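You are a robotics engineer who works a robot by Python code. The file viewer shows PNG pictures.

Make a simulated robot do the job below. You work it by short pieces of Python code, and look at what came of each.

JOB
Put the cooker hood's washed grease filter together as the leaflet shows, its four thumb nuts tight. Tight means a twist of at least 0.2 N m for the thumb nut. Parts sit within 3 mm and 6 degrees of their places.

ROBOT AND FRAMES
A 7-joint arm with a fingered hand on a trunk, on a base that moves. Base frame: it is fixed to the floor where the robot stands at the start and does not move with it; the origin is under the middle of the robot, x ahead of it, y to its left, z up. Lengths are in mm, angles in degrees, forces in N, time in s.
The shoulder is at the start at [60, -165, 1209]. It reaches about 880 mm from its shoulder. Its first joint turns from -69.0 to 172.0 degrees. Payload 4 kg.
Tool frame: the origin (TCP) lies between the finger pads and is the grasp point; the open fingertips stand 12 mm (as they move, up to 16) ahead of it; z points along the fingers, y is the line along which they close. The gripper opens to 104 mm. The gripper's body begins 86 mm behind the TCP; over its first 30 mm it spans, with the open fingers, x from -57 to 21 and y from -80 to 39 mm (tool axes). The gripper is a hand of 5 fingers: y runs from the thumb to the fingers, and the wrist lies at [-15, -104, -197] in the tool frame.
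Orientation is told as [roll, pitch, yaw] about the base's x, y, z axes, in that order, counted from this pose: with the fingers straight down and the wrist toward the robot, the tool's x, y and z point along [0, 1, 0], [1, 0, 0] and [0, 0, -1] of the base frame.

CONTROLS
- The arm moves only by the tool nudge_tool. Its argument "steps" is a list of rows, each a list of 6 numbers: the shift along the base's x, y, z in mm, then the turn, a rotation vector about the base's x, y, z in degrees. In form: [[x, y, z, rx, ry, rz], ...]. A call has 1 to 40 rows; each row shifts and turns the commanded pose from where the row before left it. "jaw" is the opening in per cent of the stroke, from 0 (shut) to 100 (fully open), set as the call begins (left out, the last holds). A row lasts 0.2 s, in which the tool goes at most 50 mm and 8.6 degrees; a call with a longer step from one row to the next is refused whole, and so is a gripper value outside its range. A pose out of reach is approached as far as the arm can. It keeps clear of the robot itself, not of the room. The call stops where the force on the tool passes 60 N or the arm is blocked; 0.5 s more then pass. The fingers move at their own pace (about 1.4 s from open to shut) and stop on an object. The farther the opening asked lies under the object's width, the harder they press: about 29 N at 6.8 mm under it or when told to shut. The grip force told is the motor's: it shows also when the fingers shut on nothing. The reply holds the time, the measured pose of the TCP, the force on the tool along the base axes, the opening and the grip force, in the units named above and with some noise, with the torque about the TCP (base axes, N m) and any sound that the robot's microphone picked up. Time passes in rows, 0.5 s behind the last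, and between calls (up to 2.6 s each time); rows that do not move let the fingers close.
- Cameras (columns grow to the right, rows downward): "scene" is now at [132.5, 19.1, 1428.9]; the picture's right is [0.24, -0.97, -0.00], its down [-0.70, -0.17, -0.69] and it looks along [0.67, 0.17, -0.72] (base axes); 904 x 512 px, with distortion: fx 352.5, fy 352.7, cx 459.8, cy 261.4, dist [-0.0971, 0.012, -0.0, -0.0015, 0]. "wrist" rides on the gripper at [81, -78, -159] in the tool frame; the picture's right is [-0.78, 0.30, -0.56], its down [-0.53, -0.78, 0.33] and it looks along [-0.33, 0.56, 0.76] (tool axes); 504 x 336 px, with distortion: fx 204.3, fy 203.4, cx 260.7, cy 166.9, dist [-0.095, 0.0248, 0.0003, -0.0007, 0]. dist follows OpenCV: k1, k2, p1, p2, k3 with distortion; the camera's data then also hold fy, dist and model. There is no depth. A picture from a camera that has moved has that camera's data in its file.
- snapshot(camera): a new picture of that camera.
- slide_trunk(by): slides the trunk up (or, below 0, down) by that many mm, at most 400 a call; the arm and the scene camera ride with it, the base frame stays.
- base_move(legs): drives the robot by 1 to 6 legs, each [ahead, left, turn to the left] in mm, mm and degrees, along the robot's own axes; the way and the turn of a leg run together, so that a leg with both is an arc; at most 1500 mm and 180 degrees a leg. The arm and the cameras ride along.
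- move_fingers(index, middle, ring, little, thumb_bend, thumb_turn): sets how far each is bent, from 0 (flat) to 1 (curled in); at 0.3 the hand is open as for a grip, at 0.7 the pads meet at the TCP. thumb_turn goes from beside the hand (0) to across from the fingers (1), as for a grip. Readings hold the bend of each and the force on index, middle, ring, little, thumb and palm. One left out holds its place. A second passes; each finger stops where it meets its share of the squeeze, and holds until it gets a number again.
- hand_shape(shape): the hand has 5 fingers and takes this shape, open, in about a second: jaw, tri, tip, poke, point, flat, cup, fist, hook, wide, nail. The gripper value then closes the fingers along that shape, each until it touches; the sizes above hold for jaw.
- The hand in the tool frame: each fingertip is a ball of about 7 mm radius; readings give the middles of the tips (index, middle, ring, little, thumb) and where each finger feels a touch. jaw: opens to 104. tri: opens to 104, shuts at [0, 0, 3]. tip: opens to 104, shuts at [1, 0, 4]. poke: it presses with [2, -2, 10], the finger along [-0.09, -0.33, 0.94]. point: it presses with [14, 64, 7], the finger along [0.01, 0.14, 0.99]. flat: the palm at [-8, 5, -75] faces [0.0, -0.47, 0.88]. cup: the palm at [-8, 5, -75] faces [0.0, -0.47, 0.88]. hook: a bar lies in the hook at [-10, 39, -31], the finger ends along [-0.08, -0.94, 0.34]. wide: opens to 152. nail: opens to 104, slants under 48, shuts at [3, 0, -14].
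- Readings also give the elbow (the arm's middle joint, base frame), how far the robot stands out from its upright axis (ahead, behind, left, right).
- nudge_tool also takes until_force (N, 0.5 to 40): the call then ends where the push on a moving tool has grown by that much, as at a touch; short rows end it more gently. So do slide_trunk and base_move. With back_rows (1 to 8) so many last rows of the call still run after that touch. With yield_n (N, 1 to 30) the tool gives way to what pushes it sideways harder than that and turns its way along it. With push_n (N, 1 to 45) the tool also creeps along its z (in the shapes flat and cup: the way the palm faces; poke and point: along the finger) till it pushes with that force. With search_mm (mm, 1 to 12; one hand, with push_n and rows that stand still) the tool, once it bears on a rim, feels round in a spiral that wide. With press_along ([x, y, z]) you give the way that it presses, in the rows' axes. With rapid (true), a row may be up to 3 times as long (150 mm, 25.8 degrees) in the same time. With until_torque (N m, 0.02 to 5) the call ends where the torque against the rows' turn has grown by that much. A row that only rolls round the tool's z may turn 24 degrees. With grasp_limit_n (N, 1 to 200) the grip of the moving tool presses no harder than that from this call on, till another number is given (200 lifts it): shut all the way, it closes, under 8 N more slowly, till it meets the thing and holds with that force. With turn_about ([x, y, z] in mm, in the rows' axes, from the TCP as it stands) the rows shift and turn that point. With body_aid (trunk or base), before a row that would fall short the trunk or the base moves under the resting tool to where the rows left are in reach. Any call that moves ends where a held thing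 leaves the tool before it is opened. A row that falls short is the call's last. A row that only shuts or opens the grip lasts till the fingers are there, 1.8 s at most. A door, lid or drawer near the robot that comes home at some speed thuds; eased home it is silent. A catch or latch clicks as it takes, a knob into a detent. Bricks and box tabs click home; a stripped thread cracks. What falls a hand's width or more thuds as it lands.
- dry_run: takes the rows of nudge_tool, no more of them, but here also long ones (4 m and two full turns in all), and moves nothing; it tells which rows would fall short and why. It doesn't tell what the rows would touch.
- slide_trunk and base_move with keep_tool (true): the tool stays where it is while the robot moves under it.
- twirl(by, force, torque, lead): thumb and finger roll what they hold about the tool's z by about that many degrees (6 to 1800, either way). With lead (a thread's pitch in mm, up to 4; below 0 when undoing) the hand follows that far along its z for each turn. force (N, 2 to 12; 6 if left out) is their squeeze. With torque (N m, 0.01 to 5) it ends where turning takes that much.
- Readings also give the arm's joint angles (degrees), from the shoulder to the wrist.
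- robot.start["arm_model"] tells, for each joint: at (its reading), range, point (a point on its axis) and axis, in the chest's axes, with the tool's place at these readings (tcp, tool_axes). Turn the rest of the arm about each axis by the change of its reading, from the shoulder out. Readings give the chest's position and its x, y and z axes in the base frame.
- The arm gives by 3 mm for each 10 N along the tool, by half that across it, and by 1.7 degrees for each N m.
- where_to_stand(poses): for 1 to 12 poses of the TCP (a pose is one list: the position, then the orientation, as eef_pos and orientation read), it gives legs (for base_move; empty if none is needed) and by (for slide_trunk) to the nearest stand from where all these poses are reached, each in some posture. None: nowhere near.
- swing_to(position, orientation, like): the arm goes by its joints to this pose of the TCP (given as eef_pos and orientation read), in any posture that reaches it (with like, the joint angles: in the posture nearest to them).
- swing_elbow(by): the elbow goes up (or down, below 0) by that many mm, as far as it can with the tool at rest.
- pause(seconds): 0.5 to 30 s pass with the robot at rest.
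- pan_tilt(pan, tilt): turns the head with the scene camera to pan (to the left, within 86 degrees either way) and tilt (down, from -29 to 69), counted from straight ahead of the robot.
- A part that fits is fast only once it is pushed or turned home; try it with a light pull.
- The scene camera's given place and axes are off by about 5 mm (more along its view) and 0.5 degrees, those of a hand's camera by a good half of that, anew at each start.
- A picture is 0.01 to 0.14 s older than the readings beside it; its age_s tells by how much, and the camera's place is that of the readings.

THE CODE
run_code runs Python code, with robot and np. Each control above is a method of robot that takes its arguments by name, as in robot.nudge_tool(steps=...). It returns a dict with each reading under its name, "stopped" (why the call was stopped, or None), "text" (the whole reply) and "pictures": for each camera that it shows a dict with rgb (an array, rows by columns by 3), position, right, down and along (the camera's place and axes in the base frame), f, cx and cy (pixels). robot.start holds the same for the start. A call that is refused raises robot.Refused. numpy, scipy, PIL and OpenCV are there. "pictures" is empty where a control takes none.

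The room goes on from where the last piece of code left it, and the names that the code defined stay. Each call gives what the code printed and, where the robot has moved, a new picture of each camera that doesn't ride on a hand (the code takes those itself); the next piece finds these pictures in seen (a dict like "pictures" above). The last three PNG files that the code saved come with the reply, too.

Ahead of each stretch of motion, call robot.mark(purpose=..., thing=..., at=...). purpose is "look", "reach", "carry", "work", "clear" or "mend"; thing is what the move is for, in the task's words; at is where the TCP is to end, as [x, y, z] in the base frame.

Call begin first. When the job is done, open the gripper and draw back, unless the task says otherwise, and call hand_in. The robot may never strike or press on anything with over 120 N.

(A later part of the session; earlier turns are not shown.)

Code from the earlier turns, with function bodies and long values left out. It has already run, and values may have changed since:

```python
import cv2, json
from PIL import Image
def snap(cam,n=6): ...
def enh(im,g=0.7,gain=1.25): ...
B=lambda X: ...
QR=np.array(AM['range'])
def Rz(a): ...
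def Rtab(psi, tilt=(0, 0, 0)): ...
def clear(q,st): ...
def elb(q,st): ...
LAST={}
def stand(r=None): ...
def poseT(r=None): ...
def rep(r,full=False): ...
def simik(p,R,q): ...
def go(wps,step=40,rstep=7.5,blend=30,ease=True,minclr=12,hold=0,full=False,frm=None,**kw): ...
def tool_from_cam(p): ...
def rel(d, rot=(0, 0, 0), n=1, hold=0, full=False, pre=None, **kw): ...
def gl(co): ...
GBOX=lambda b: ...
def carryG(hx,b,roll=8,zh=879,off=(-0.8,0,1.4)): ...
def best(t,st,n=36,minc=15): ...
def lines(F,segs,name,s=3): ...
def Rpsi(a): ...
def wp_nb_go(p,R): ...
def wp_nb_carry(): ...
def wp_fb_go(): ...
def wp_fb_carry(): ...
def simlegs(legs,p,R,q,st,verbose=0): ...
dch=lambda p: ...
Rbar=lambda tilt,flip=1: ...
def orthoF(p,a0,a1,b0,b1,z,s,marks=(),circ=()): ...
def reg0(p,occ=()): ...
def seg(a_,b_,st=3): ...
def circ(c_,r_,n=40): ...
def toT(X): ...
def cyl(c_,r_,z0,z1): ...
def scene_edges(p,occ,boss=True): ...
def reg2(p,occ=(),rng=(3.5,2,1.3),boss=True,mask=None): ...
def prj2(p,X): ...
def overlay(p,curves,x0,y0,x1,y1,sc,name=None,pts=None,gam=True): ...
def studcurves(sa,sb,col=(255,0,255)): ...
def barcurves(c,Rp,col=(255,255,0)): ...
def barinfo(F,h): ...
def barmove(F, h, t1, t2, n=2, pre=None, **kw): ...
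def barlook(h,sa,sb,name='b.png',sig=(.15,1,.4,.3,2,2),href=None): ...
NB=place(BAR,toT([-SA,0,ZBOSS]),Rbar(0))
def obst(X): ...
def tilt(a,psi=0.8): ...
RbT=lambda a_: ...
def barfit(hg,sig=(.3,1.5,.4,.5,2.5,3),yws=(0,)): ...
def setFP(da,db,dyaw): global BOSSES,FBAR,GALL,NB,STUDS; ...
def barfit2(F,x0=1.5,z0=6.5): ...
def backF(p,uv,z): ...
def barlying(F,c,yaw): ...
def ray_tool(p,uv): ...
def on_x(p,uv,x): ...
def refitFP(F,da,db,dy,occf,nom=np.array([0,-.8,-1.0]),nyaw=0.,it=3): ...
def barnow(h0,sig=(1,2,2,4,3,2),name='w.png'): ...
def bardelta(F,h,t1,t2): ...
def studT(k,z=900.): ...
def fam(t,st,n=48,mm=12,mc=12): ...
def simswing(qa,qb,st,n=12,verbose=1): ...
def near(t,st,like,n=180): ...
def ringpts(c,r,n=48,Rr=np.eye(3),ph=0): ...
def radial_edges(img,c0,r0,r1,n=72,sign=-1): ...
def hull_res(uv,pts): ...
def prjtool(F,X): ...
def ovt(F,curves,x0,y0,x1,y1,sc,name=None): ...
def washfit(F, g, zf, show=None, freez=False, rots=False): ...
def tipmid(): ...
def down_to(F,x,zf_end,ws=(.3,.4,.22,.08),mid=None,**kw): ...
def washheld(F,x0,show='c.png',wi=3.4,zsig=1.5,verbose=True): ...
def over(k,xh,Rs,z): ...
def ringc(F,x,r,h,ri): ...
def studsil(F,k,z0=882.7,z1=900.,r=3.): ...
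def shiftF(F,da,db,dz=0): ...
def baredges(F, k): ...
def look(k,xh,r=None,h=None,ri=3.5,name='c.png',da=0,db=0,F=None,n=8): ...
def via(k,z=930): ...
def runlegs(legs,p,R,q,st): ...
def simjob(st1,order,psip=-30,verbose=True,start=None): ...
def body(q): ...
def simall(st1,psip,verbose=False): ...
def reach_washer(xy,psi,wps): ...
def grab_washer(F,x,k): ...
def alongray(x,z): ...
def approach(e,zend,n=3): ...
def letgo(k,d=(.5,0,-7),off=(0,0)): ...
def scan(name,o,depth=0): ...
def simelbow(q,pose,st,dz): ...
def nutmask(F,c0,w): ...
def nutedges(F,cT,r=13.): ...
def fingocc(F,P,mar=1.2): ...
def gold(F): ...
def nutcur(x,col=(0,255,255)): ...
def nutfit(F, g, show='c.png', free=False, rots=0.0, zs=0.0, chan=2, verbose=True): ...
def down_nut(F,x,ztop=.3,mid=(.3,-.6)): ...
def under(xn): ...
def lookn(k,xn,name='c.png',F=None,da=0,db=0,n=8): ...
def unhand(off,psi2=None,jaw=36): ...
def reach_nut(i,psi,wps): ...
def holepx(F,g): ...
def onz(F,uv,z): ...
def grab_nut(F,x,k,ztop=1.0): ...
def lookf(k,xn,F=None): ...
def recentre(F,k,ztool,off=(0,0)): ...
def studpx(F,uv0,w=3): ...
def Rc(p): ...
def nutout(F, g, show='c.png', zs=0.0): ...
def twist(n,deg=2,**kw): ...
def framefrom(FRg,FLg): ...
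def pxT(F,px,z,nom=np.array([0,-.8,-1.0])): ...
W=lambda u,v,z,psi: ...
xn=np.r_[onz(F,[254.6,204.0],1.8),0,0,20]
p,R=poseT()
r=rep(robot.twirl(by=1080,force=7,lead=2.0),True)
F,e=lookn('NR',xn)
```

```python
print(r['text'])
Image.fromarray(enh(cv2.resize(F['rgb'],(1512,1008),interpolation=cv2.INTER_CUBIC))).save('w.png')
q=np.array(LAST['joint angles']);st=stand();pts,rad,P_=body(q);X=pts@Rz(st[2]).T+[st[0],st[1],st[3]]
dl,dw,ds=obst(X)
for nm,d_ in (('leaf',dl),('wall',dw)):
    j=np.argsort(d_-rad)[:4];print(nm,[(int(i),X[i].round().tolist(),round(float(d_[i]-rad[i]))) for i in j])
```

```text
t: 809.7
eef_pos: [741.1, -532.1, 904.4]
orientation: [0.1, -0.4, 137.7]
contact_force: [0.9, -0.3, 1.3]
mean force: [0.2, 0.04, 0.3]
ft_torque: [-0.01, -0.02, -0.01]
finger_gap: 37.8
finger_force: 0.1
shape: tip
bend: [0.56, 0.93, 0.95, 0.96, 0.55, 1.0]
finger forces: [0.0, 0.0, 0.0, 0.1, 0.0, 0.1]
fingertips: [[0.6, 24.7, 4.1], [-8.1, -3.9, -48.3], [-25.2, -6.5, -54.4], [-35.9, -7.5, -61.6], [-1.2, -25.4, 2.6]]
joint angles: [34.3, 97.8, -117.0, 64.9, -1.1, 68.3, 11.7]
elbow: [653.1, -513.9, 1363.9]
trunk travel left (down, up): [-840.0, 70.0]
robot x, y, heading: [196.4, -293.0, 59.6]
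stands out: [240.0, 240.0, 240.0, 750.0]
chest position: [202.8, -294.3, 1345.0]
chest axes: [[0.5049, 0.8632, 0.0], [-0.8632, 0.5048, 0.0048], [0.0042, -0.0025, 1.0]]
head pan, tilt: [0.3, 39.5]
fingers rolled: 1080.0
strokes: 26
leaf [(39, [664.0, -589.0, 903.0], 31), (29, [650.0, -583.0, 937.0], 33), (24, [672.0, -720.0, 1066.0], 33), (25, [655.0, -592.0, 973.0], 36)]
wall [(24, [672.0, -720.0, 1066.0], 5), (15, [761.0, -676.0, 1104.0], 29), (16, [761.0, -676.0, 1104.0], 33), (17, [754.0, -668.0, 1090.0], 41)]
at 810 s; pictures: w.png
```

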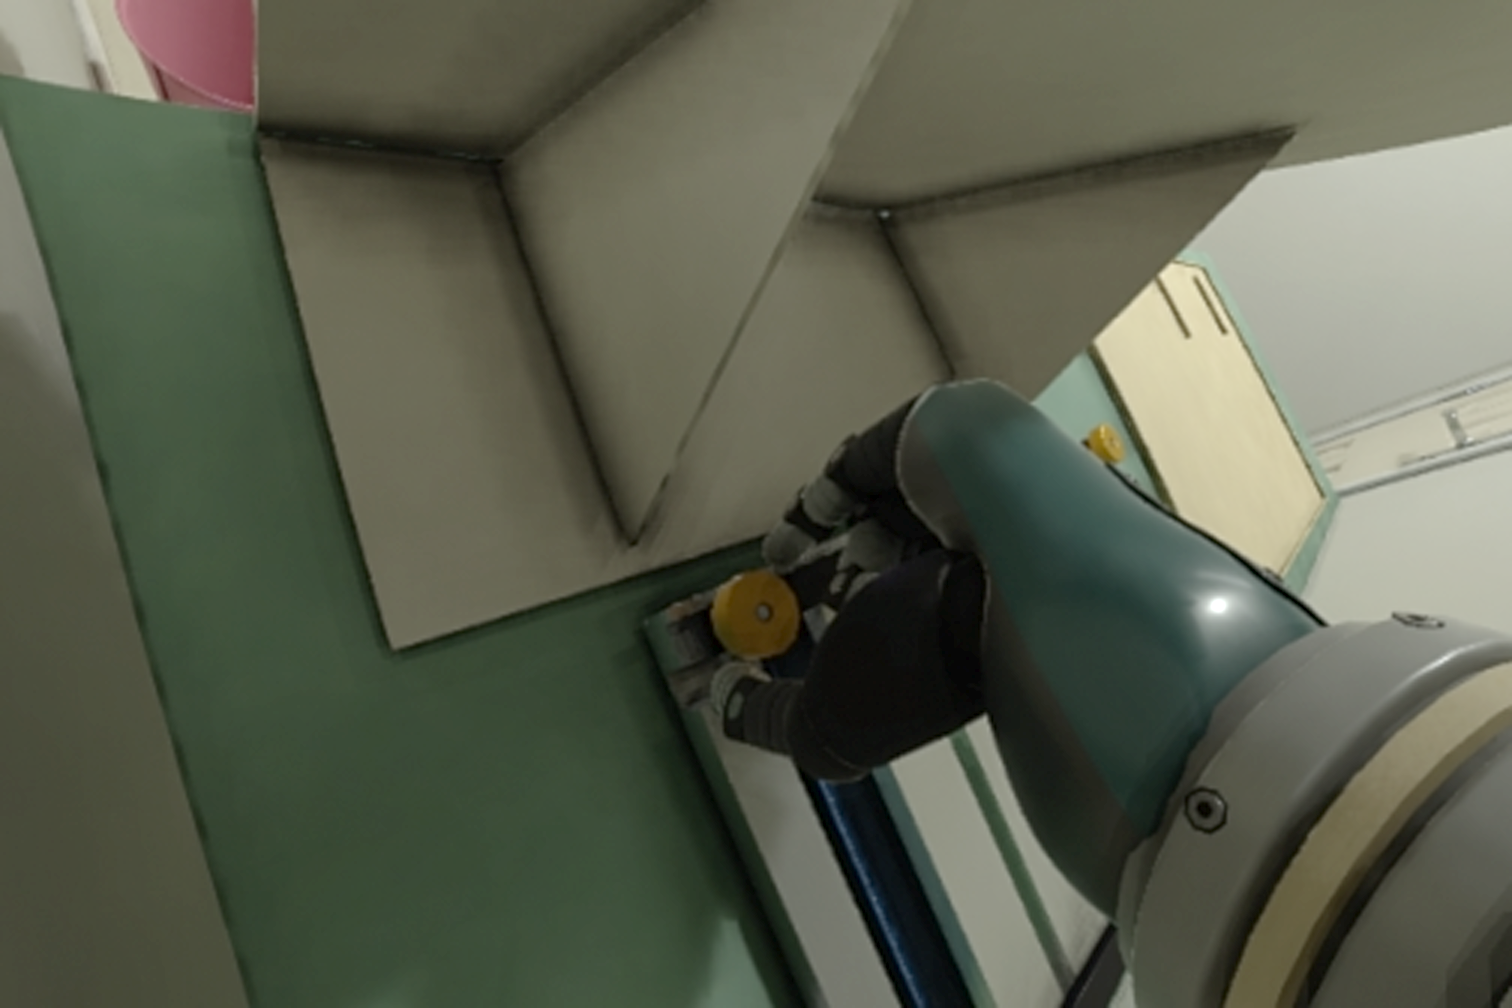

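```python
print('wall line',[pxT(F,u_,850).round(1).tolist() for u_ in [(3,40),(35,160),(82,333)]])
print('foot plate',[pxT(F,u_,853).round(1).tolist() for u_ in [(131,216),(254,179),(87,45)]],'gusset foot',pxT(F,(212,181),853).round(1),'gusset back',pxT(F,(166,54),853).round(1))
gl=np.linspace([654.,-618,853],[582.,-618,1055],30)
cur=[(gl[:19],(255,0,0)),(gl[18:],(255,0,0))]
overlay(F,cur,0,0,504,336,3,'c.png')
# rays through the gusset's edge, cut with the plane v=const
t,R=tool_from_cam(F)
for u_ in [(212,181),(231,143),(270,66),(299,3)]:
    ot,d_=ray_tool(F,u_);dd=R@d_[0];oo=t+R@ot+[1.3,-1.3,-1.4];print(u_,(oo+dd*(-619-oo[1])/dd[1]).round(1))
q=np.array(LAST['joint angles']);p,R=poseT();st=stand();q_=q;p_,R_=p,R
for psi in range(-220,-109,10):
    p_,R_,q_,o=runlegs([[(p-[0,0,3],Rtab(psi))]],p_,R_,q_,st);print(psi,o[0][0],np.round(clear(q_,st)))
```

```text
wall line [[467.8, -752.3, 850.0], [583.1, -751.9, 850.0], [718.2, -751.5, 850.0]]
foot plate [[650.0, -700.0, 853.0], [654.1, -560.3, 853.0], [463.6, -695.6, 853.0]] gusset foot [ 641.  -615.4  853. ] gusset back [ 465.5 -613.8  853. ]
(212, 181) [ 643.3 -619.   858.9]
(231, 143) [ 626.3 -619.   919.1]
(270, 66) [ 606.  -619.   989.7]
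(299, 3) [ 593.8 -619.  1023.7]
-220 [34, 97, -115, 64, -8, 69, 9] [28.  6. 75.]
-210 [35, 96, -112, 65, -17, 70, 7] [21.  9. 74.]
-200 [35, 97, -109, 66, -26, 70, 5] [15. 16. 74.]
-190 [36, 97, -107, 69, -35, 70, 2] [ 9. 25. 73.]
-180 [36, 97, -104, 71, -43, 70, 0] [ 6. 37. 72.]
-170 [36, 98, -102, 75, -52, 69, -2] [ 7. 52. 72.]
-160 [36, 98, -101, 78, -60, 68, -4] [11. 69. 71.]
-150 [35, 99, -99, 82, -68, 67, -6] [12. 87. 71.]
-140 [35, 100, -98, 86, -76, 66, -7] [ 15. 106.  71.]
-130 [34, 100, -98, 91, -84, 64, -9] [ 18. 105.  71.]
-120 [33, 101, -97, 95, -92, 63, -10] [ 12. 102.  71.]
-110 [32, 102, -97, 98, -101, 61, -12] [  9. 100.  71.]
at 810 s; pictures: c.png
```

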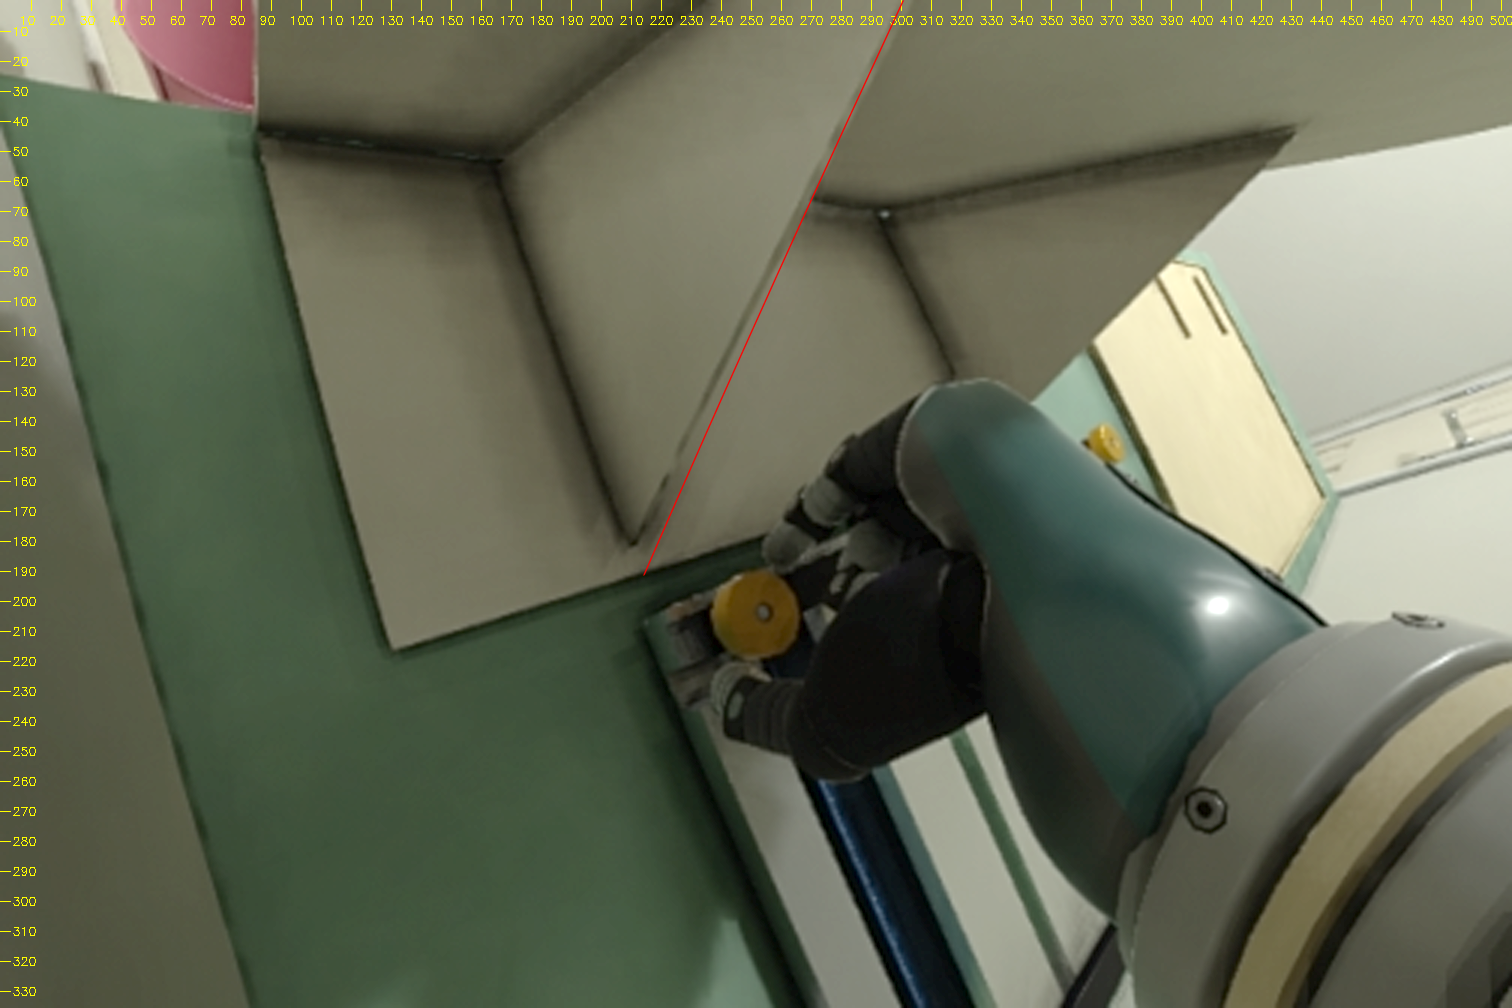

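```python
p,R=poseT();cs=onz(F,(254.1,203.7),1.3);print(cs)
d=R@np.array([cs[0]-.2,cs[1]+.1,0]);d[2]=-2.2
robot.mark(purpose='work',thing='thumb nut',at=B(p+d).tolist())
r=go([(p+d,Rtab(-122))],rstep=8.4,minclr=3,jaw=38,full=True)
F=snap('wrist',8);F['off']=np.zeros(3);reg2(F,NB+FBAR)
def show(F,g=(.3,-.2,-.7),name='c.png'):
    Image.fromarray(np.hstack([ovt(F,[(ringpts(np.array(g,float),13),(0,255,0)),(ringpts(np.array(g,float),3),(0,255,0))],225,172,290,237,11),ovt(F,[],225,172,290,237,11)])).save(name)
show(F)
```

```text
[ 0.90776138 -0.09280952  1.3       ]
t813.1 P[680.5, -606.0, 900.7] psi-122.4 z[-0.0, 0.006, -1.0] F[0.1, -0.1, 0.4] M[0.02, -0.02, 0.04] gap41.4 gf0.0 ff[0.1, 0.0, 0.0, 0.1, 0.0, 0.0]
   q[29, 102, -94, 94, -90, 62, -10] E[592, -581, 1390] st[170.8, -313.5, 53.7, 1345.0] clr[12.0, 101.0, 68.0]
   joints allow a turn about the tool's z of: [260.0, -70.0]
   tips[[-0.1, 27.1, 4.3], [-8.1, -3.9, -48.3], [-25.2, -6.5, -54.4], [-35.9, -7.5, -61.6], [0.2, -28.2, 1.6]] bend[0.54, 0.93, 0.95, 0.96, 0.53, 1.0]
reg2 [0. 0. 0. 0. 0. 0.] 0 nan tool in frame [nan nan nan]
at 813 s; pictures: scene, c.png
```

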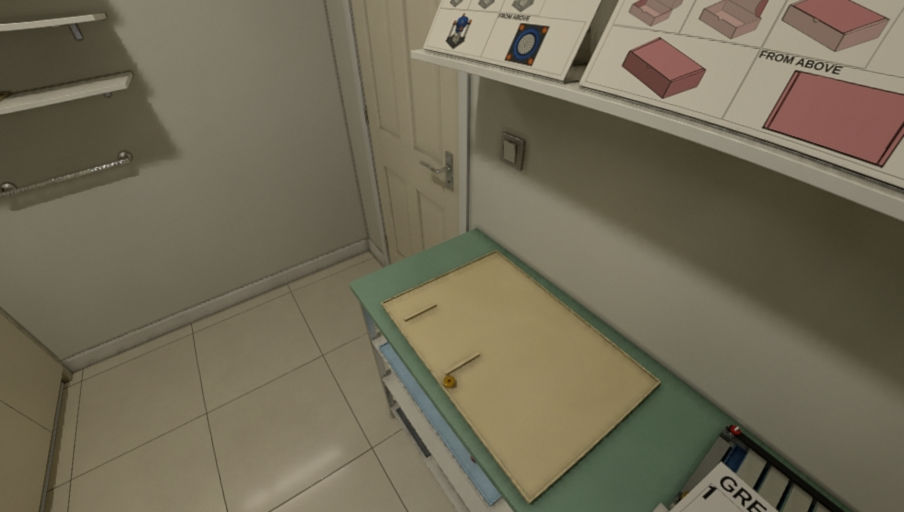

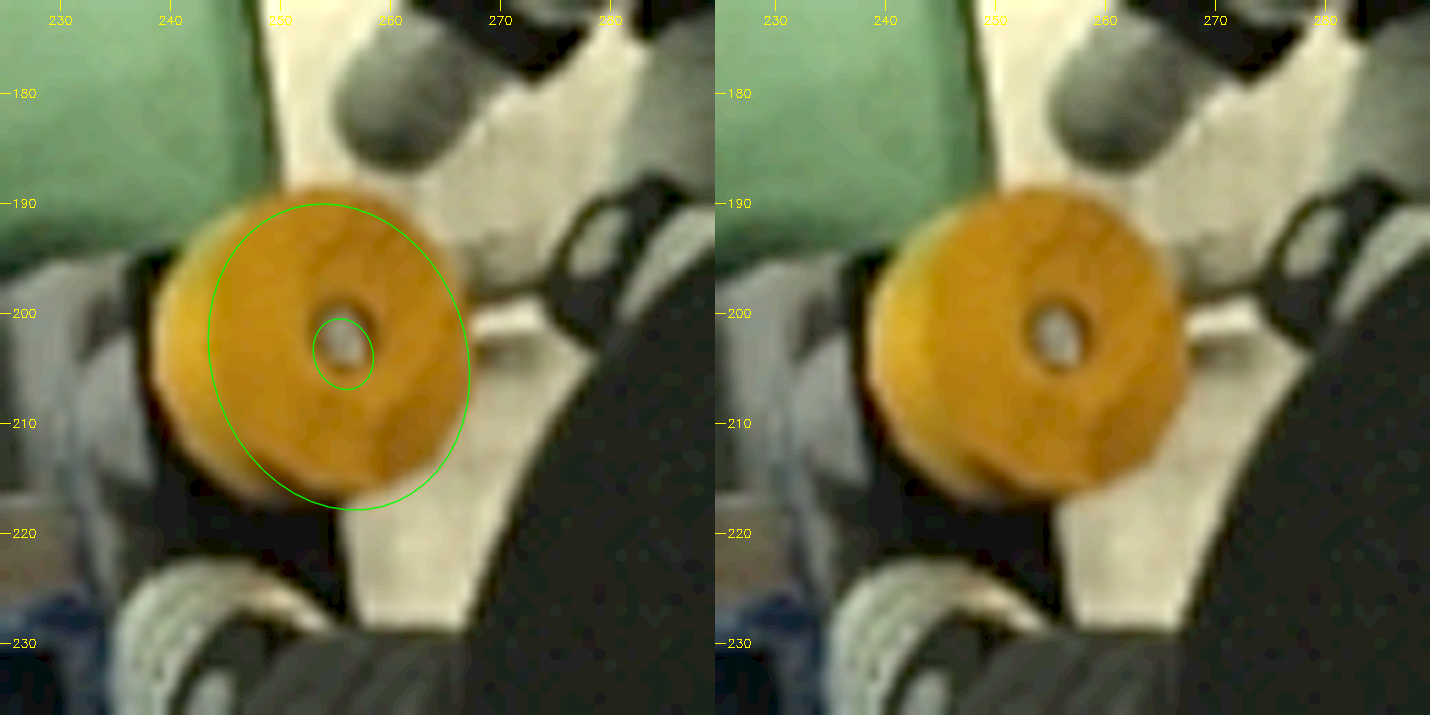

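```python
p,R=poseT();cs=onz(F,(255.7,202.1),-1.8);print(cs)
d=R@np.array([cs[0]-.3,cs[1]+.1,0]);d[2]=.3
r=rep(robot.nudge_tool(steps=[B(d).tolist()+[0,0,0],[0]*6],jaw=0,grasp_limit_n=18),True)
r=rep(robot.nudge_tool(steps=[[0,0,-.025,0,0,-7]]*13,until_torque=.09),True)
F=snap('wrist',6);show(F)
```

```text
[ 1.42300915  0.62628265 -1.8       ]
t814.0 P[680.6, -606.9, 902.0] psi-122.4 z[-0.0, 0.006, -1.0] F[-0.5, -0.3, 0.1] M[-0.03, 0.0, -0.01] gap27.7 gf0.1 ff[0.3, 0.0, 0.1, 0.1, 0.1, 0.0]
   q[29, 102, -94, 94, -89, 62, -10] E[592, -581, 1390] st[170.7, -313.4, 53.7, 1345.0] clr[13.0, 100.0, 68.0]
   touch: [[1.4, 11.5, 3.9], -, -, -, -] / joints allow a turn about the tool's z of: [260.0, -70.0]
   tips[[-0.1, 19.2, 3.5], [-8.1, -3.9, -48.3], [-25.2, -6.5, -54.4], [-35.9, -7.5, -61.6], [-0.6, -20.7, 2.3]] bend[0.6, 0.93, 0.95, 0.96, 0.58, 1.0]
t815.4 P[680.0, -608.9, 902.4] psi-139.2 z[-0.002, 0.003, -1.0] F[-1.3, -1.4, -0.4] M[-0.02, 0.01, 0.09] gap20.0 gf17.5 ff[17.6, 0.0, 0.1, 0.0, 15.9, 0.0]
   q[29, 100, -94, 87, -76, 64, -8] E[595, -577, 1382] st[170.6, -313.9, 53.7, 1345.0] clr[17.0, 104.0, 68.0]
   STOP stopped in row 4: the torque grew by the amount asked; the commanded pose is now the measured one
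   touch: [[0.5, 12.8, 3.9], -, -, -, [-1.1, -14.1, 1.8]] / joints allow a turn about the tool's z of: [240.0, -90.0] / stopped in row 4: the torque grew by the amount asked; the commanded pose is now the measured one
   tips[[0.3, 15.6, 3.7], [-8.6, -3.4, -56.0], [-24.2, -6.8, -63.3], [-35.6, -7.8, -68.6], [-1.4, -17.8, 2.0]] bend[0.64, 0.99, 1.0, 1.0, 0.62, 1.0]
at 815 s; pictures: scene, c.png
```

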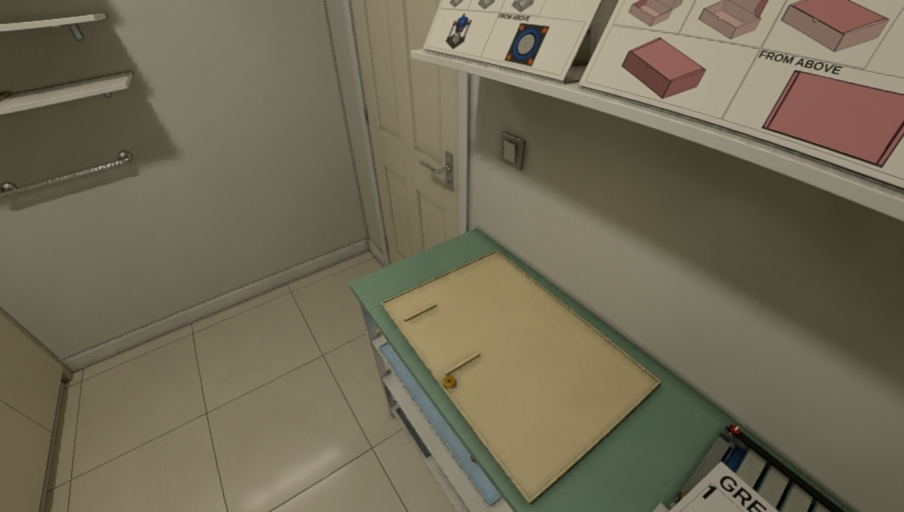

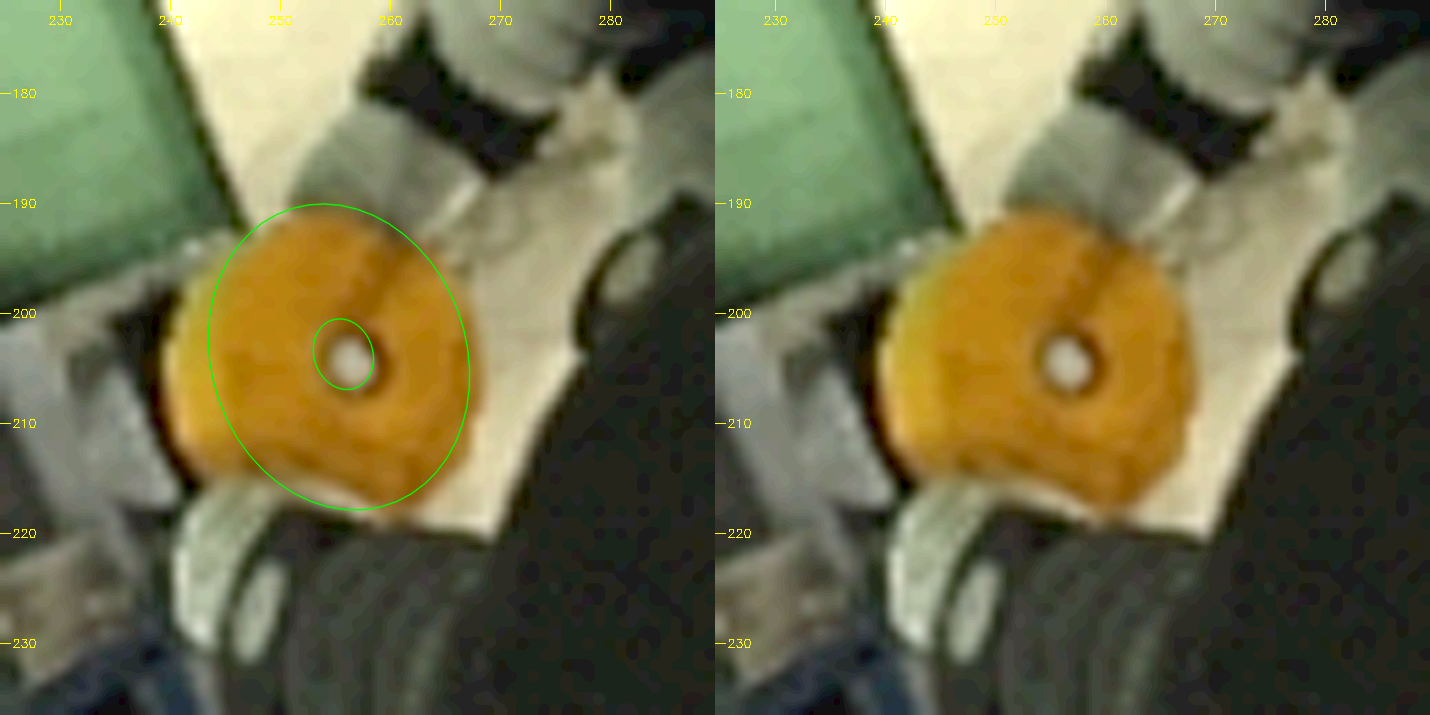

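```python
F0=F
r=twist(16,deg=2,until_torque=.15,grasp_limit_n=22)
F=snap('wrist',6)
Image.fromarray(np.hstack([ovt(V,[],225,172,290,237,11) for V in (F0,F)])).save('c.png')
```

```text
t819.7 P[679.9, -608.6, 902.3] psi-170.9 z[-0.003, -0.001, -1.0] F[-2.9, 2.0, 0.2] M[-0.01, 0.05, 0.16] gap18.3 gf22.0 ff[22.3, 0.0, 0.0, 0.0, 20.8, 0.1]
   q[29, 98, -97, 75, -49, 68, -3] E[603, -572, 1366] st[170.5, -313.1, 53.7, 1345.0] clr[7.0, 47.0, 69.0]
   touch: [[0.9, 11.8, 3.7], -, -, -, [-0.2, -13.1, 0.9]] / joints allow a turn about the tool's z of: [210.0, -120.0]
   tips[[0.6, 16.0, 3.9], [-8.1, -2.8, -59.2], [-25.0, -4.5, -66.1], [-37.2, -5.3, -70.1], [-0.5, -17.8, 2.4]] bend[0.63, 1.0, 1.0, 1.0, 0.62, 1.0]
at 820 s; pictures: scene, c.png
```

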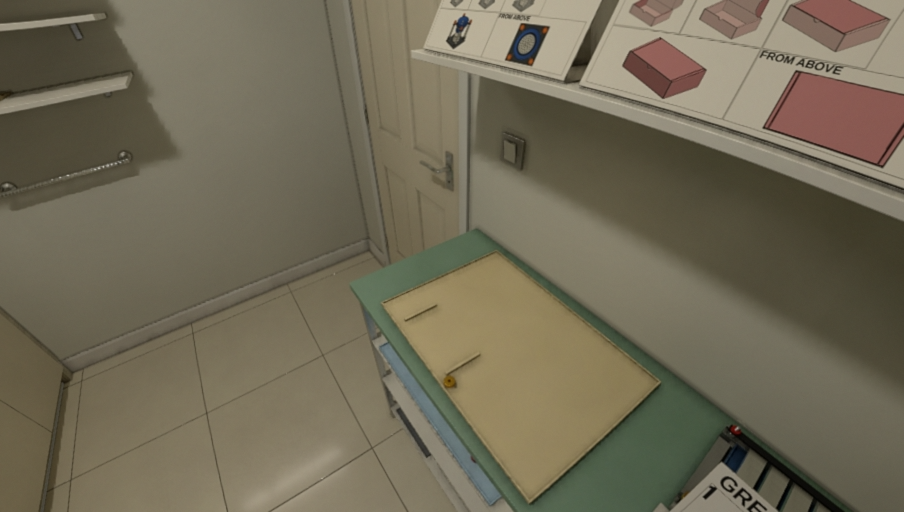

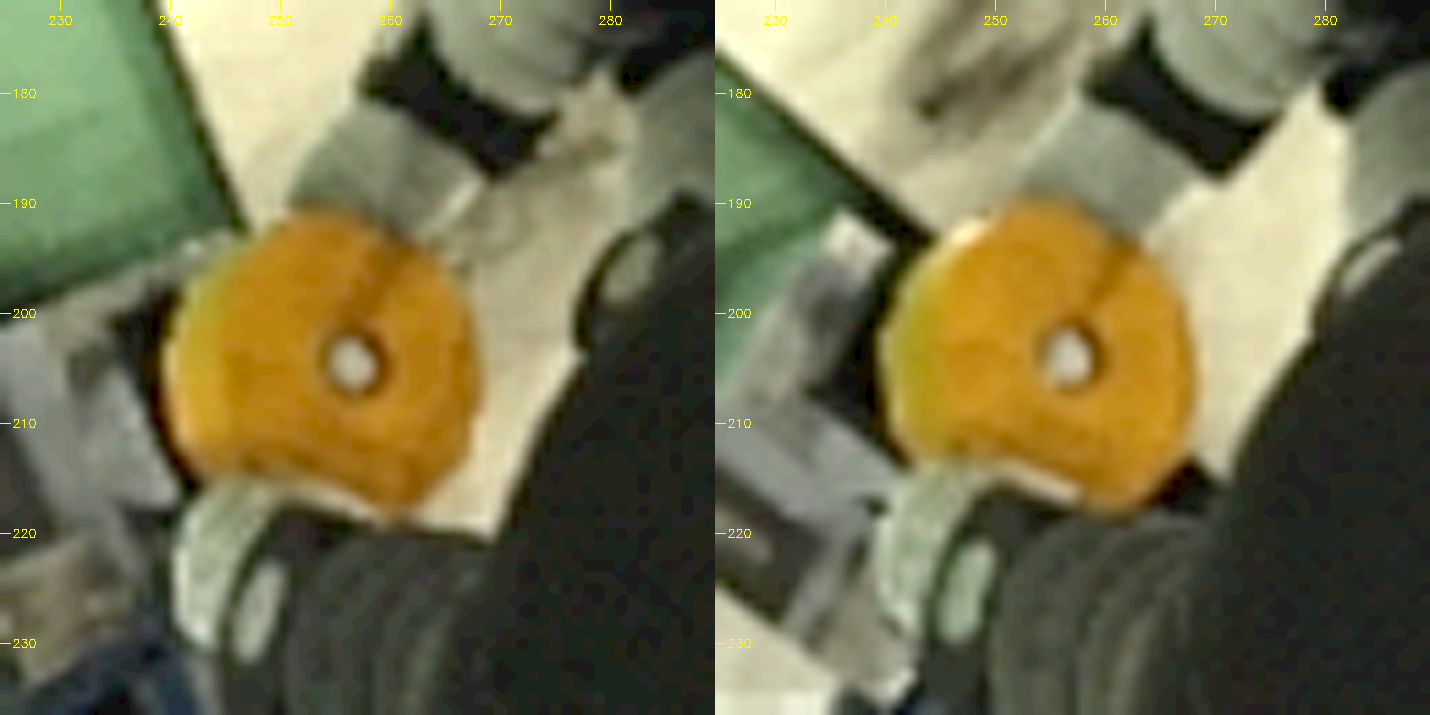

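```python
F0=F
r=twist(22,deg=2.2,until_torque=.12)
F=snap('wrist',6)
Image.fromarray(np.hstack([ovt(V,[],225,172,290,237,11) for V in (F0,F)])).save('c.png')
```

```text
t824.4 P[679.8, -606.7, 902.4] psi140.6 z[-0.01, -0.001, -1.0] F[-3.5, 1.8, 0.6] M[0.02, 0.04, 0.25] gap18.4 gf22.1 ff[23.9, 0.0, 0.0, 0.0, 20.0, 0.1]
   q[25, 96, -108, 64, -6, 69, 8] E[601, -575, 1360] st[171.4, -313.4, 53.7, 1345.0] clr[25.0, 3.0, 70.0]
   touch: [[-0.7, 13.6, 4.2], -, -, -, [1.2, -12.8, 1.6]] / joints allow a turn about the tool's z of: [160.0, -170.0]
   tips[[0.6, 16.0, 3.9], [-8.1, -2.8, -59.2], [-25.0, -4.5, -66.1], [-37.2, -5.3, -70.1], [0.0, -18.1, 2.3]] bend[0.62, 1.0, 1.0, 1.0, 0.62, 1.0]
at 824 s; pictures: scene, c.png
```

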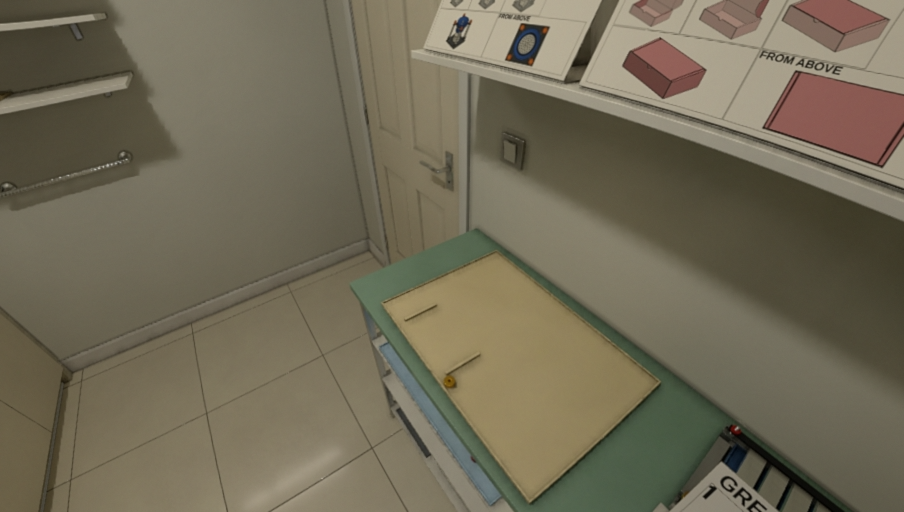

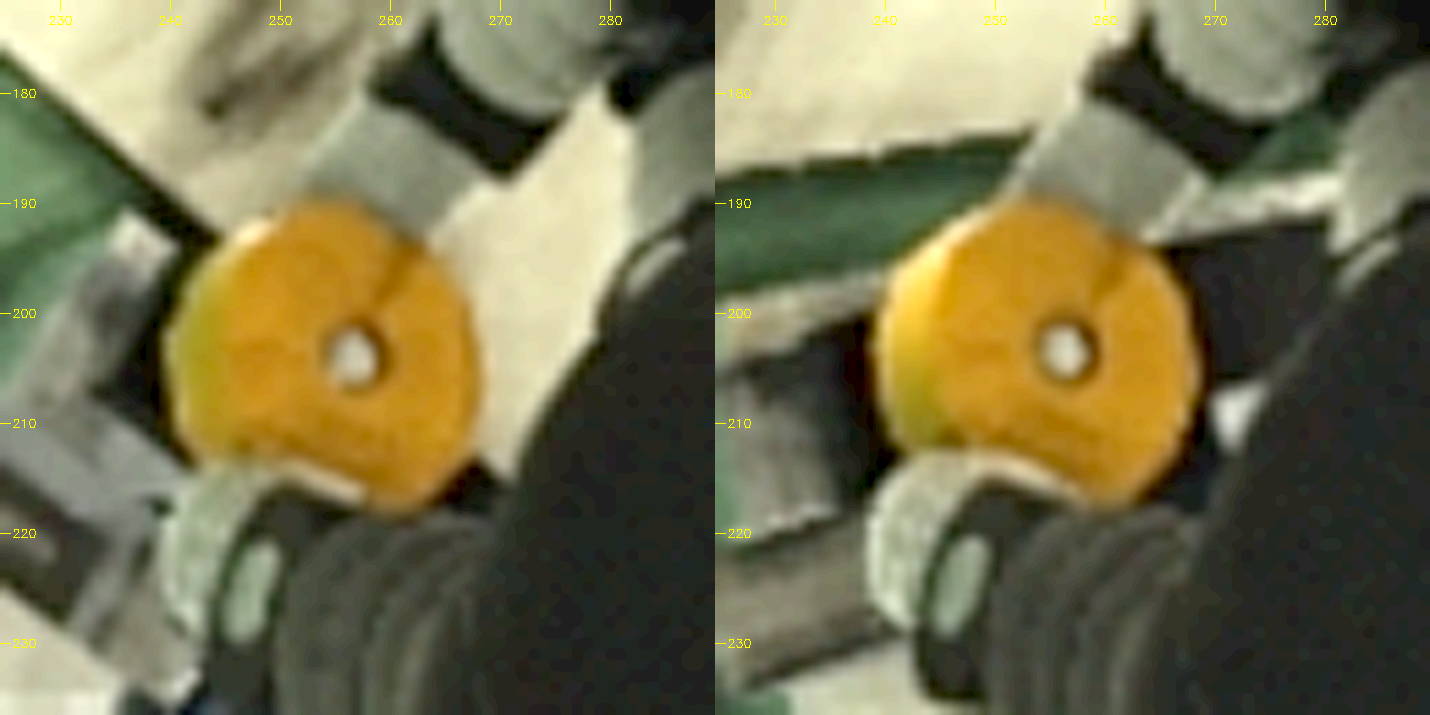

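```python
rs=[robot.snapshot(camera='wrist') for i in range(8)]
print(rs[0].keys())
print([r_.get('ft_torque') for r_ in rs],[r_.get('t') for r_ in rs])
q=np.array(LAST['joint angles']);p,R=poseT();st=stand();q_=q;p_,R_=p,R
for psi in range(-225,-251,-5):
    p_,R_,q_,o=runlegs([[(p,Rtab(psi))]],p_,R_,q_,st)
    pts,rad,P_=body(q_);X=pts@Rz(st[2]).T+[st[0],st[1],st[3]];dl,dw,ds=obst(X)
    print(psi,o[0][0],np.round(clear(q_,st)),[(int(i),round(float(dw[i]-rad[i]))) for i in np.argsort(dw-rad)[:2]])
```

```text
dict_keys(['stopped', 'text', 'taken', 'pictures'])
[None, None, None, None, None, None, None, None] [None, None, None, None, None, None, None, None]
-225 [25, 97, -109, 65, -1, 68, 9] [29.  6. 71.] [(24, 6), (15, 35)]
-230 [25, 97, -111, 65, 4, 68, 10] [31.  6. 71.] [(24, 6), (15, 28)]
-235 [25, 97, -112, 65, 8, 67, 11] [23.  8. 71.] [(24, 8), (15, 21)]
-240 [25, 97, -114, 66, 12, 66, 12] [15. 10. 71.] [(24, 10), (15, 15)]
-245 [25, 98, -115, 67, 17, 66, 13] [ 6. 10. 71.] [(15, 10), (24, 13)]
-250 [24, 98, -116, 68, 21, 65, 15] [-2.  5. 71.] [(15, 5), (16, 9)]
at 824 s; pictures: none, as the robot has not moved
```

```python
r=twist(7,deg=2,until_torque=.07)
```

```text
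t826.0 P[679.8, -606.6, 902.4] psi126.9 z[-0.007, 0.003, -1.0] F[-3.1, 2.0, 0.0] M[0.06, 0.05, 0.28] gap18.4 gf21.6 ff[24.2, 0.1, 0.1, 0.1, 20.0, 0.1]
   q[24, 97, -111, 64, 7, 68, 11] E[600, -573, 1360] st[171.3, -313.4, 53.7, 1345.0] clr[28.0, 4.0, 71.0]
   touch: [[-0.8, 12.8, 3.7], -, -, -, [1.3, -12.6, 1.6]] / joints allow a turn about the tool's z of: [150.0, -180.0]
   tips[[0.6, 16.0, 3.9], [-8.1, -2.8, -59.2], [-25.0, -4.5, -66.1], [-37.2, -5.3, -70.1], [0.0, -18.1, 2.3]] bend[0.62, 1.0, 1.0, 1.0, 0.62, 1.0]
at 826 s; pictures: scene
```

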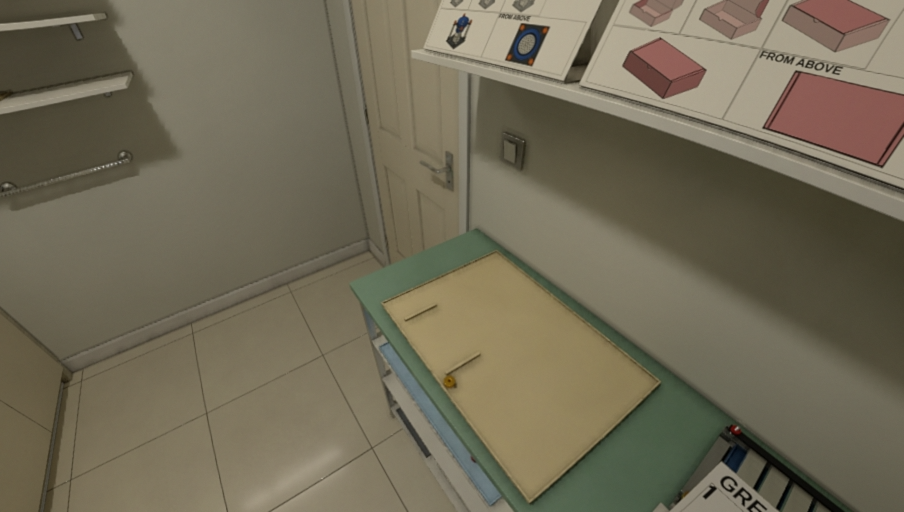

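```python
print(QR.tolist())
q=np.array(LAST['joint angles']);p,R=poseT();st=stand();pk0=np.array([487.2,161.4,869.])
out1=[[W(*(p+[0,0,22]),-228),W(p[0]+22,p[1]+30,945,-190),W(735,-540,948,-150)],[W(765,-300,948,-112),W(750,-150,945,-85)]]
p1,R1,q1,o=runlegs(out1,p,R,q,st);print(*o,sep='\n')
p1a,R1a,q1a,o=runlegs(out1[:1],p,R,q,st)
for where,(pp,RR,qq,rest) in {'mid':(p1a,R1a,q1a,out1[1]),'left':(p1,R1,q1,[])}.items():
  for de in (0,30,60):
    q2=simelbow(qq,(pp,RR),st,de) if de else qq
    for dz in (0,-70):
        st2=(st[0],st[1],st[2],st[3]+dz)
        legs=[rest+[W(*(pk0+[12,-8,52]),-66),W(*pk0,-66)],[W(*(pk0+[0,0,60]),-66),W(790,-170,945,-10),W(*studT('FL',935),20)],[W(*studT('FL',900),20)],[W(*studT('FL',900),-55)]]
        q3,_=simik(Rz(-st2[2])@(pp-[st2[0],st2[1],st2[3]]),Rz(-st2[2])@RR,q2)
        print(where,de,dz,q2.round().tolist(),elb(q2,st).round().tolist());print(*['     '+str(x_) for x_ in runlegs(legs,pp,RR,q3,st2)[3]],sep='\n')
```

```text
[[-66.0, 170.0], [-23.0, 147.0], [-147.0, 147.0], [2.0, 144.0], [-164.0, 164.0], [-115.0, 115.0], [-172.0, 172.0]]
([27, 97, -76, 80, -71, 82, -1], [26.0, 7.0, 63.0, 33.0], True, 8, 68)
([55, 49, -70, 77, -120, 114, -16], [48.0, 42.0, 64.0, 1.0], True, 6, 83)
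mid 0 0 [27.0, 97.0, -76.0, 80.0, -71.0, 82.0, -1.0] [608.0, -570.0, 1368.0]
     ([62, -15, -84, 20, -126, 101, -21], [42.0, 42.0, 64.0, 0.0], False, 18, 83)
     ([80, 89, -119, 89, -137, 28, -108], [47.0, 13.0, 61.0, 5.0], False, 24, 28)
     ([77, 84, -122, 85, -145, 23, -96], [79.0, 12.0, 70.0, 19.0], True, 11, 23)
     ([74, 68, -114, 75, -120, 72, -47], [73.0, 7.0, 69.0, 18.0], True, 7, 26)
mid 0 -70 [27.0, 97.0, -76.0, 80.0, -71.0, 82.0, -1.0] [608.0, -570.0, 1368.0]
     ([71, -16, -99, 22, -107, 107, -21], [44.0, 42.0, 94.0, 0.0], True, 15, 90)
     ([90, 96, -115, 96, -126, 38, -124], [40.0, 13.0, 109.0, 1.0], True, 16, 38)
     ([87, 93, -119, 93, -131, 33, -117], [54.0, 13.0, 131.0, 28.0], True, 7, 33)
     ([86, 74, -117, 83, -120, 81, -51], [53.0, 7.0, 116.0, 26.0], True, 9, 35)
mid 30 0 [-21.0, 103.0, -40.0, 80.0, -58.0, 72.0, -5.0] [630.0, -532.0, 1398.0]
     ([62, -15, -85, 20, -125, 101, -21], [45.0, 42.0, 32.0, 0.0], False, 18, 74)
     ([81, 89, -120, 89, -137, 28, -108], [48.0, 13.0, 60.0, 5.0], False, 24, 28)
     ([77, 84, -123, 85, -145, 23, -96], [79.0, 12.0, 70.0, 19.0], True, 12, 23)
     ([75, 68, -115, 75, -120, 72, -47], [73.0, 7.0, 69.0, 18.0], True, 7, 26)
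mid 30 -70 [-21.0, 103.0, -40.0, 80.0, -58.0, 72.0, -5.0] [630.0, -532.0, 1398.0]
     ([-64, 140, 42, 110, -76, 50, -8], [90.0, 42.0, 12.0, 2.0], False, 10, 50)
     ([-24, 110, -25, 96, -135, 19, -91], [54.0, 13.0, 13.0, 0.0], False, 13, 19)
     ([-30, 103, -17, 93, -138, 22, -93], [80.0, 13.0, 67.0, 26.0], True, 8, 22)
     ([-66, 121, 15, 83, -101, 63, -44], [66.0, 7.0, 45.0, 0.0], True, 9, 25)
mid 60 0 [-53.0, 118.0, -33.0, 80.0, -28.0, 59.0, -21.0] [662.0, -438.0, 1423.0]
     ([-66, 132, 37, 115, -84, 43, -8], [90.0, 35.0, -11.0, 0.0], False, 17, 43)
     ([-52, 110, -8, 89, -163, 16, -59], [58.0, 13.0, -11.0, 0.0], False, 17, 16)
     ([-65, 107, 5, 86, -163, 17, -62], [92.0, 14.0, 20.0, 1.0], False, 13, 17)
     ([-65, 117, 9, 88, -108, 50, -37], [88.0, 10.0, -4.0, 1.0], False, 9, 19)
mid 60 -70 [-53.0, 118.0, -33.0, 80.0, -28.0, 59.0, -21.0] [662.0, -438.0, 1423.0]
     ([-66, 145, 43, 106, -73, 51, -7], [90.0, 42.0, 11.0, 0.0], False, 8, 51)
     ([-24, 111, -25, 96, -136, 18, -89], [54.0, 13.0, 12.0, 0.0], False, 13, 18)
     ([-31, 104, -16, 93, -139, 21, -91], [80.0, 13.0, 64.0, 25.0], True, 8, 21)
     ([-66, 120, 17, 83, -102, 64, -44], [69.0, 7.0, 46.0, 0.0], True, 8, 24)
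left 0 0 [55.0, 49.0, -70.0, 77.0, -120.0, 114.0, -16.0] [653.0, -351.0, 1214.0]
     ([62, -14, -86, 21, -124, 101, -20], [45.0, 96.0, 165.0, 0.0], False, 17, 101)
     ([83, 89, -121, 89, -137, 28, -108], [48.0, 13.0, 59.0, 5.0], False, 24, 28)
     ([78, 84, -124, 85, -145, 23, -96], [79.0, 12.0, 69.0, 19.0], True, 12, 23)
     ([76, 67, -116, 75, -119, 72, -47], [73.0, 7.0, 68.0, 18.0], True, 7, 26)
left 0 -70 [55.0, 49.0, -70.0, 77.0, -120.0, 114.0, -16.0] [653.0, -351.0, 1214.0]
     ([71, -16, -99, 22, -106, 107, -21], [44.0, 96.0, 160.0, 0.0], True, 12, 107)
     ([90, 96, -115, 96, -126, 38, -124], [40.0, 13.0, 109.0, 1.0], True, 16, 38)
     ([87, 93, -119, 93, -131, 33, -117], [54.0, 13.0, 131.0, 28.0], True, 7, 33)
     ([86, 74, -117, 83, -120, 80, -51], [53.0, 7.0, 116.0, 26.0], True, 9, 35)
left 30 0 [64.0, 51.0, -84.0, 77.0, -112.0, 108.0, -13.0] [663.0, -344.0, 1245.0]
     ([65, -14, -100, 21, -108, 98, -19], [58.0, 96.0, 133.0, 2.0], False, 17, 98)
     ([85, 89, -124, 89, -137, 28, -107], [48.0, 13.0, 56.0, 5.0], False, 24, 28)
     ([81, 84, -126, 85, -145, 23, -95], [79.0, 12.0, 68.0, 19.0], True, 12, 23)
     ([77, 67, -119, 75, -119, 71, -47], [74.0, 7.0, 66.0, 17.0], True, 7, 26)
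left 30 -70 [64.0, 51.0, -84.0, 77.0, -112.0, 108.0, -13.0] [663.0, -344.0, 1245.0]
     ([72, -16, -102, 22, -103, 106, -20], [60.0, 96.0, 136.0, 2.0], True, 12, 106)
     ([94, 96, -119, 96, -126, 39, -125], [41.0, 13.0, 101.0, 3.0], True, 16, 39)
     ([92, 93, -123, 93, -131, 33, -117], [54.0, 13.0, 132.0, 24.0], True, 7, 33)
     ([90, 73, -122, 83, -119, 79, -50], [53.0, 7.0, 110.0, 23.0], True, 9, 35)
left 60 0 [73.0, 50.0, -99.0, 77.0, -104.0, 102.0, -11.0] [670.0, -334.0, 1275.0]
     ([65, -14, -98, 21, -111, 98, -19], [93.0, 96.0, 101.0, 8.0], False, 17, 98)
     ([82, 89, -120, 89, -137, 28, -108], [48.0, 13.0, 60.0, 5.0], False, 24, 28)
     ([78, 84, -123, 85, -145, 23, -96], [79.0, 12.0, 69.0, 19.0], True, 12, 23)
     ([75, 67, -116, 75, -120, 72, -47], [73.0, 7.0, 68.0, 18.0], True, 7, 26)
left 60 -70 [73.0, 50.0, -99.0, 77.0, -104.0, 102.0, -11.0] [670.0, -334.0, 1275.0]
     ([71, -16, -101, 22, -104, 106, -20], [57.0, 96.0, 139.0, 2.0], True, 12, 106)
     ([93, 96, -118, 96, -126, 39, -124], [41.0, 13.0, 103.0, 2.0], True, 16, 39)
     ([91, 93, -122, 93, -131, 33, -117], [54.0, 13.0, 132.0, 25.0], True, 7, 33)
     ([89, 73, -120, 83, -119, 80, -50], [53.0, 7.0, 112.0, 24.0], True, 9, 35)
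at 826 s; pictures: none, as the robot has not moved
```

```python
out1=[[W(*(p+[0,0,22]),-228),W(p[0]+22,p[1]+30,945,-190),W(735,-540,948,-150),W(770,-400,950,-118)]]
p1,R1,q1,o=runlegs(out1,p,R,q,st);print(*o,sep='\n')
for dv in (100,150,200):
    st2=(st[0],st[1]+dv,st[2],st[3]);pp=p1+[0,dv,0]
    print(dv,[np.round(clear(q1,(st[0],st[1]+dv*f_,st[2],st[3]))).tolist() for f_ in (0,.5,1)])
    legs=[[W(720,-120+dv*.3,945,-85),W(*(pk0+[12,-8,52]),-66),W(*pk0,-66)],[W(*(pk0+[0,0,60]),-66),W(790,-150,945,-10),W(*studT('FL',935),20)],[W(*studT('FL',900),20)],[W(*studT('FL',900),-55)],[W(*studT('FL',900),30)]]
    print(*['     '+str(x_) for x_ in runlegs(legs,pp,R1,q1,st2)[3]],sep='\n')
```

```text
([36, 82, -64, 86, -98, 99, -5], [26.0, 7.0, 63.0, 16.0], True, 8, 68)
100 [[97.0, 33.0, 92.0], [97.0, 33.0, 92.0], [97.0, 32.0, 92.0]]
     ([60, 6, -92, 60, -116, 109, -2], [55.0, 37.0, 97.0, 0.0], True, 7, 100)
     ([66, 98, -110, 87, -130, 16, -118], [50.0, 13.0, 69.0, 1.0], True, 15, 16)
     ([68, 93, -118, 83, -144, 12, -101], [74.0, 13.0, 79.0, 20.0], True, 17, 12)
     ([73, 80, -117, 80, -124, 66, -50], [67.0, 7.0, 71.0, 15.0], True, 8, 15)
     ([53, 93, -105, 80, -107, 3, -146], [67.0, 7.0, 71.0, 15.0], True, 22, 3)
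150 [[97.0, 33.0, 92.0], [97.0, 32.0, 92.0], [98.0, 31.0, 92.0]]
     ([58, 15, -92, 75, -115, 110, 5], [56.0, 38.0, 96.0, 0.0], True, 7, 100)
     ([58, 101, -107, 84, -119, 8, -129], [49.0, 13.0, 66.0, 3.0], True, 18, 8)
     ([71, 97, -124, 80, -137, 6, -110], [71.0, 12.0, 86.0, 23.0], True, 19, 6)
     ([88, 83, -137, 80, -123, 59, -51], [62.0, 7.0, 64.0, 10.0], True, 8, 9)
     ([31, 95, -90, 76, -141, -6, -109], [62.0, 7.0, 65.0, 10.0], True, 37, -6)
200 [[97.0, 33.0, 92.0], [97.0, 32.0, 92.0], [107.0, 31.0, 92.0]]
     ([57, 22, -93, 87, -115, 110, 10], [65.0, 37.0, 95.0, 0.0], True, 7, 100)
     ([31, 102, -92, 80, -125, -4, -116], [49.0, 13.0, 68.0, 3.0], True, 19, -4)
     ([48, 97, -109, 75, -116, -5, -127], [74.0, 12.0, 77.0, 38.0], True, 18, -5)
     ([98, 88, -147, 79, -124, 55, -55], [45.0, 7.0, 72.0, 0.0], True, 28, 2)
     ([42, 96, -106, 71, -141, -14, -108], [55.0, 7.0, 74.0, 0.0], True, 22, -14)
at 826 s; pictures: none, as the robot has not moved
```

```python
p,R=poseT()
robot.mark(purpose='clear',thing='thumb nut',at=B([735,-540,948]).tolist())
r=rep(robot.nudge_tool(steps=[[0,0,0,0,0,2],[0,0,0,0,0,3],[0,0,.6,0,0,2]],jaw=35))
F=snap('wrist',4);show(F)
p,R=poseT()
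go([W(*(p+[0,0,22]),-222),W(p[0]+22,p[1]+30,945,-190),W(735,-540,948,-150),W(770,-400,950,-105)],blend=15,minclr=2)
F=snap('wrist',6);Image.fromarray(F['rgb']).resize((1512,1008),Image.BICUBIC).save('w.png')
```

```text
t827.9 P[682.9, -609.1, 902.8] psi133.0 z[-0.004, -0.001, -1.0] F[0.0, -0.6, 0.5] M[0.01, -0.01, 0.03] gap38.7 gf0.0 ff[0.1, 0.0, 0.0, 0.0, 0.1, 0.0]
   q[24, 97, -109, 64, 1, 69, 9] E[600, -573, 1360] st[171.9, -313.3, 53.7, 1344.0] clr[29.0, 2.0, 70.0]
   joints allow a turn about the tool's z of: [150.0, -180.0]
t832.5 P[767.1, -400.4, 949.8] psi-105.1 z[-0.006, 0.005, -1.0] F[-0.4, -0.2, -0.8] M[-0.01, 0.04, 0.0] gap34.5 gf0.0 ff[0.1, 0.1, 0.0, 0.0, 0.1, 0.0]
   q[32, 84, -62, 92, -104, 97, -12] E[627, -531, 1304] st[172.6, -311.3, 53.7, 1346.2] clr[92.0, 43.0, 85.0]
   joints allow a turn about the tool's z of: [360.0, -250.0]
at 833 s; pictures: scene, c.png, w.png
```

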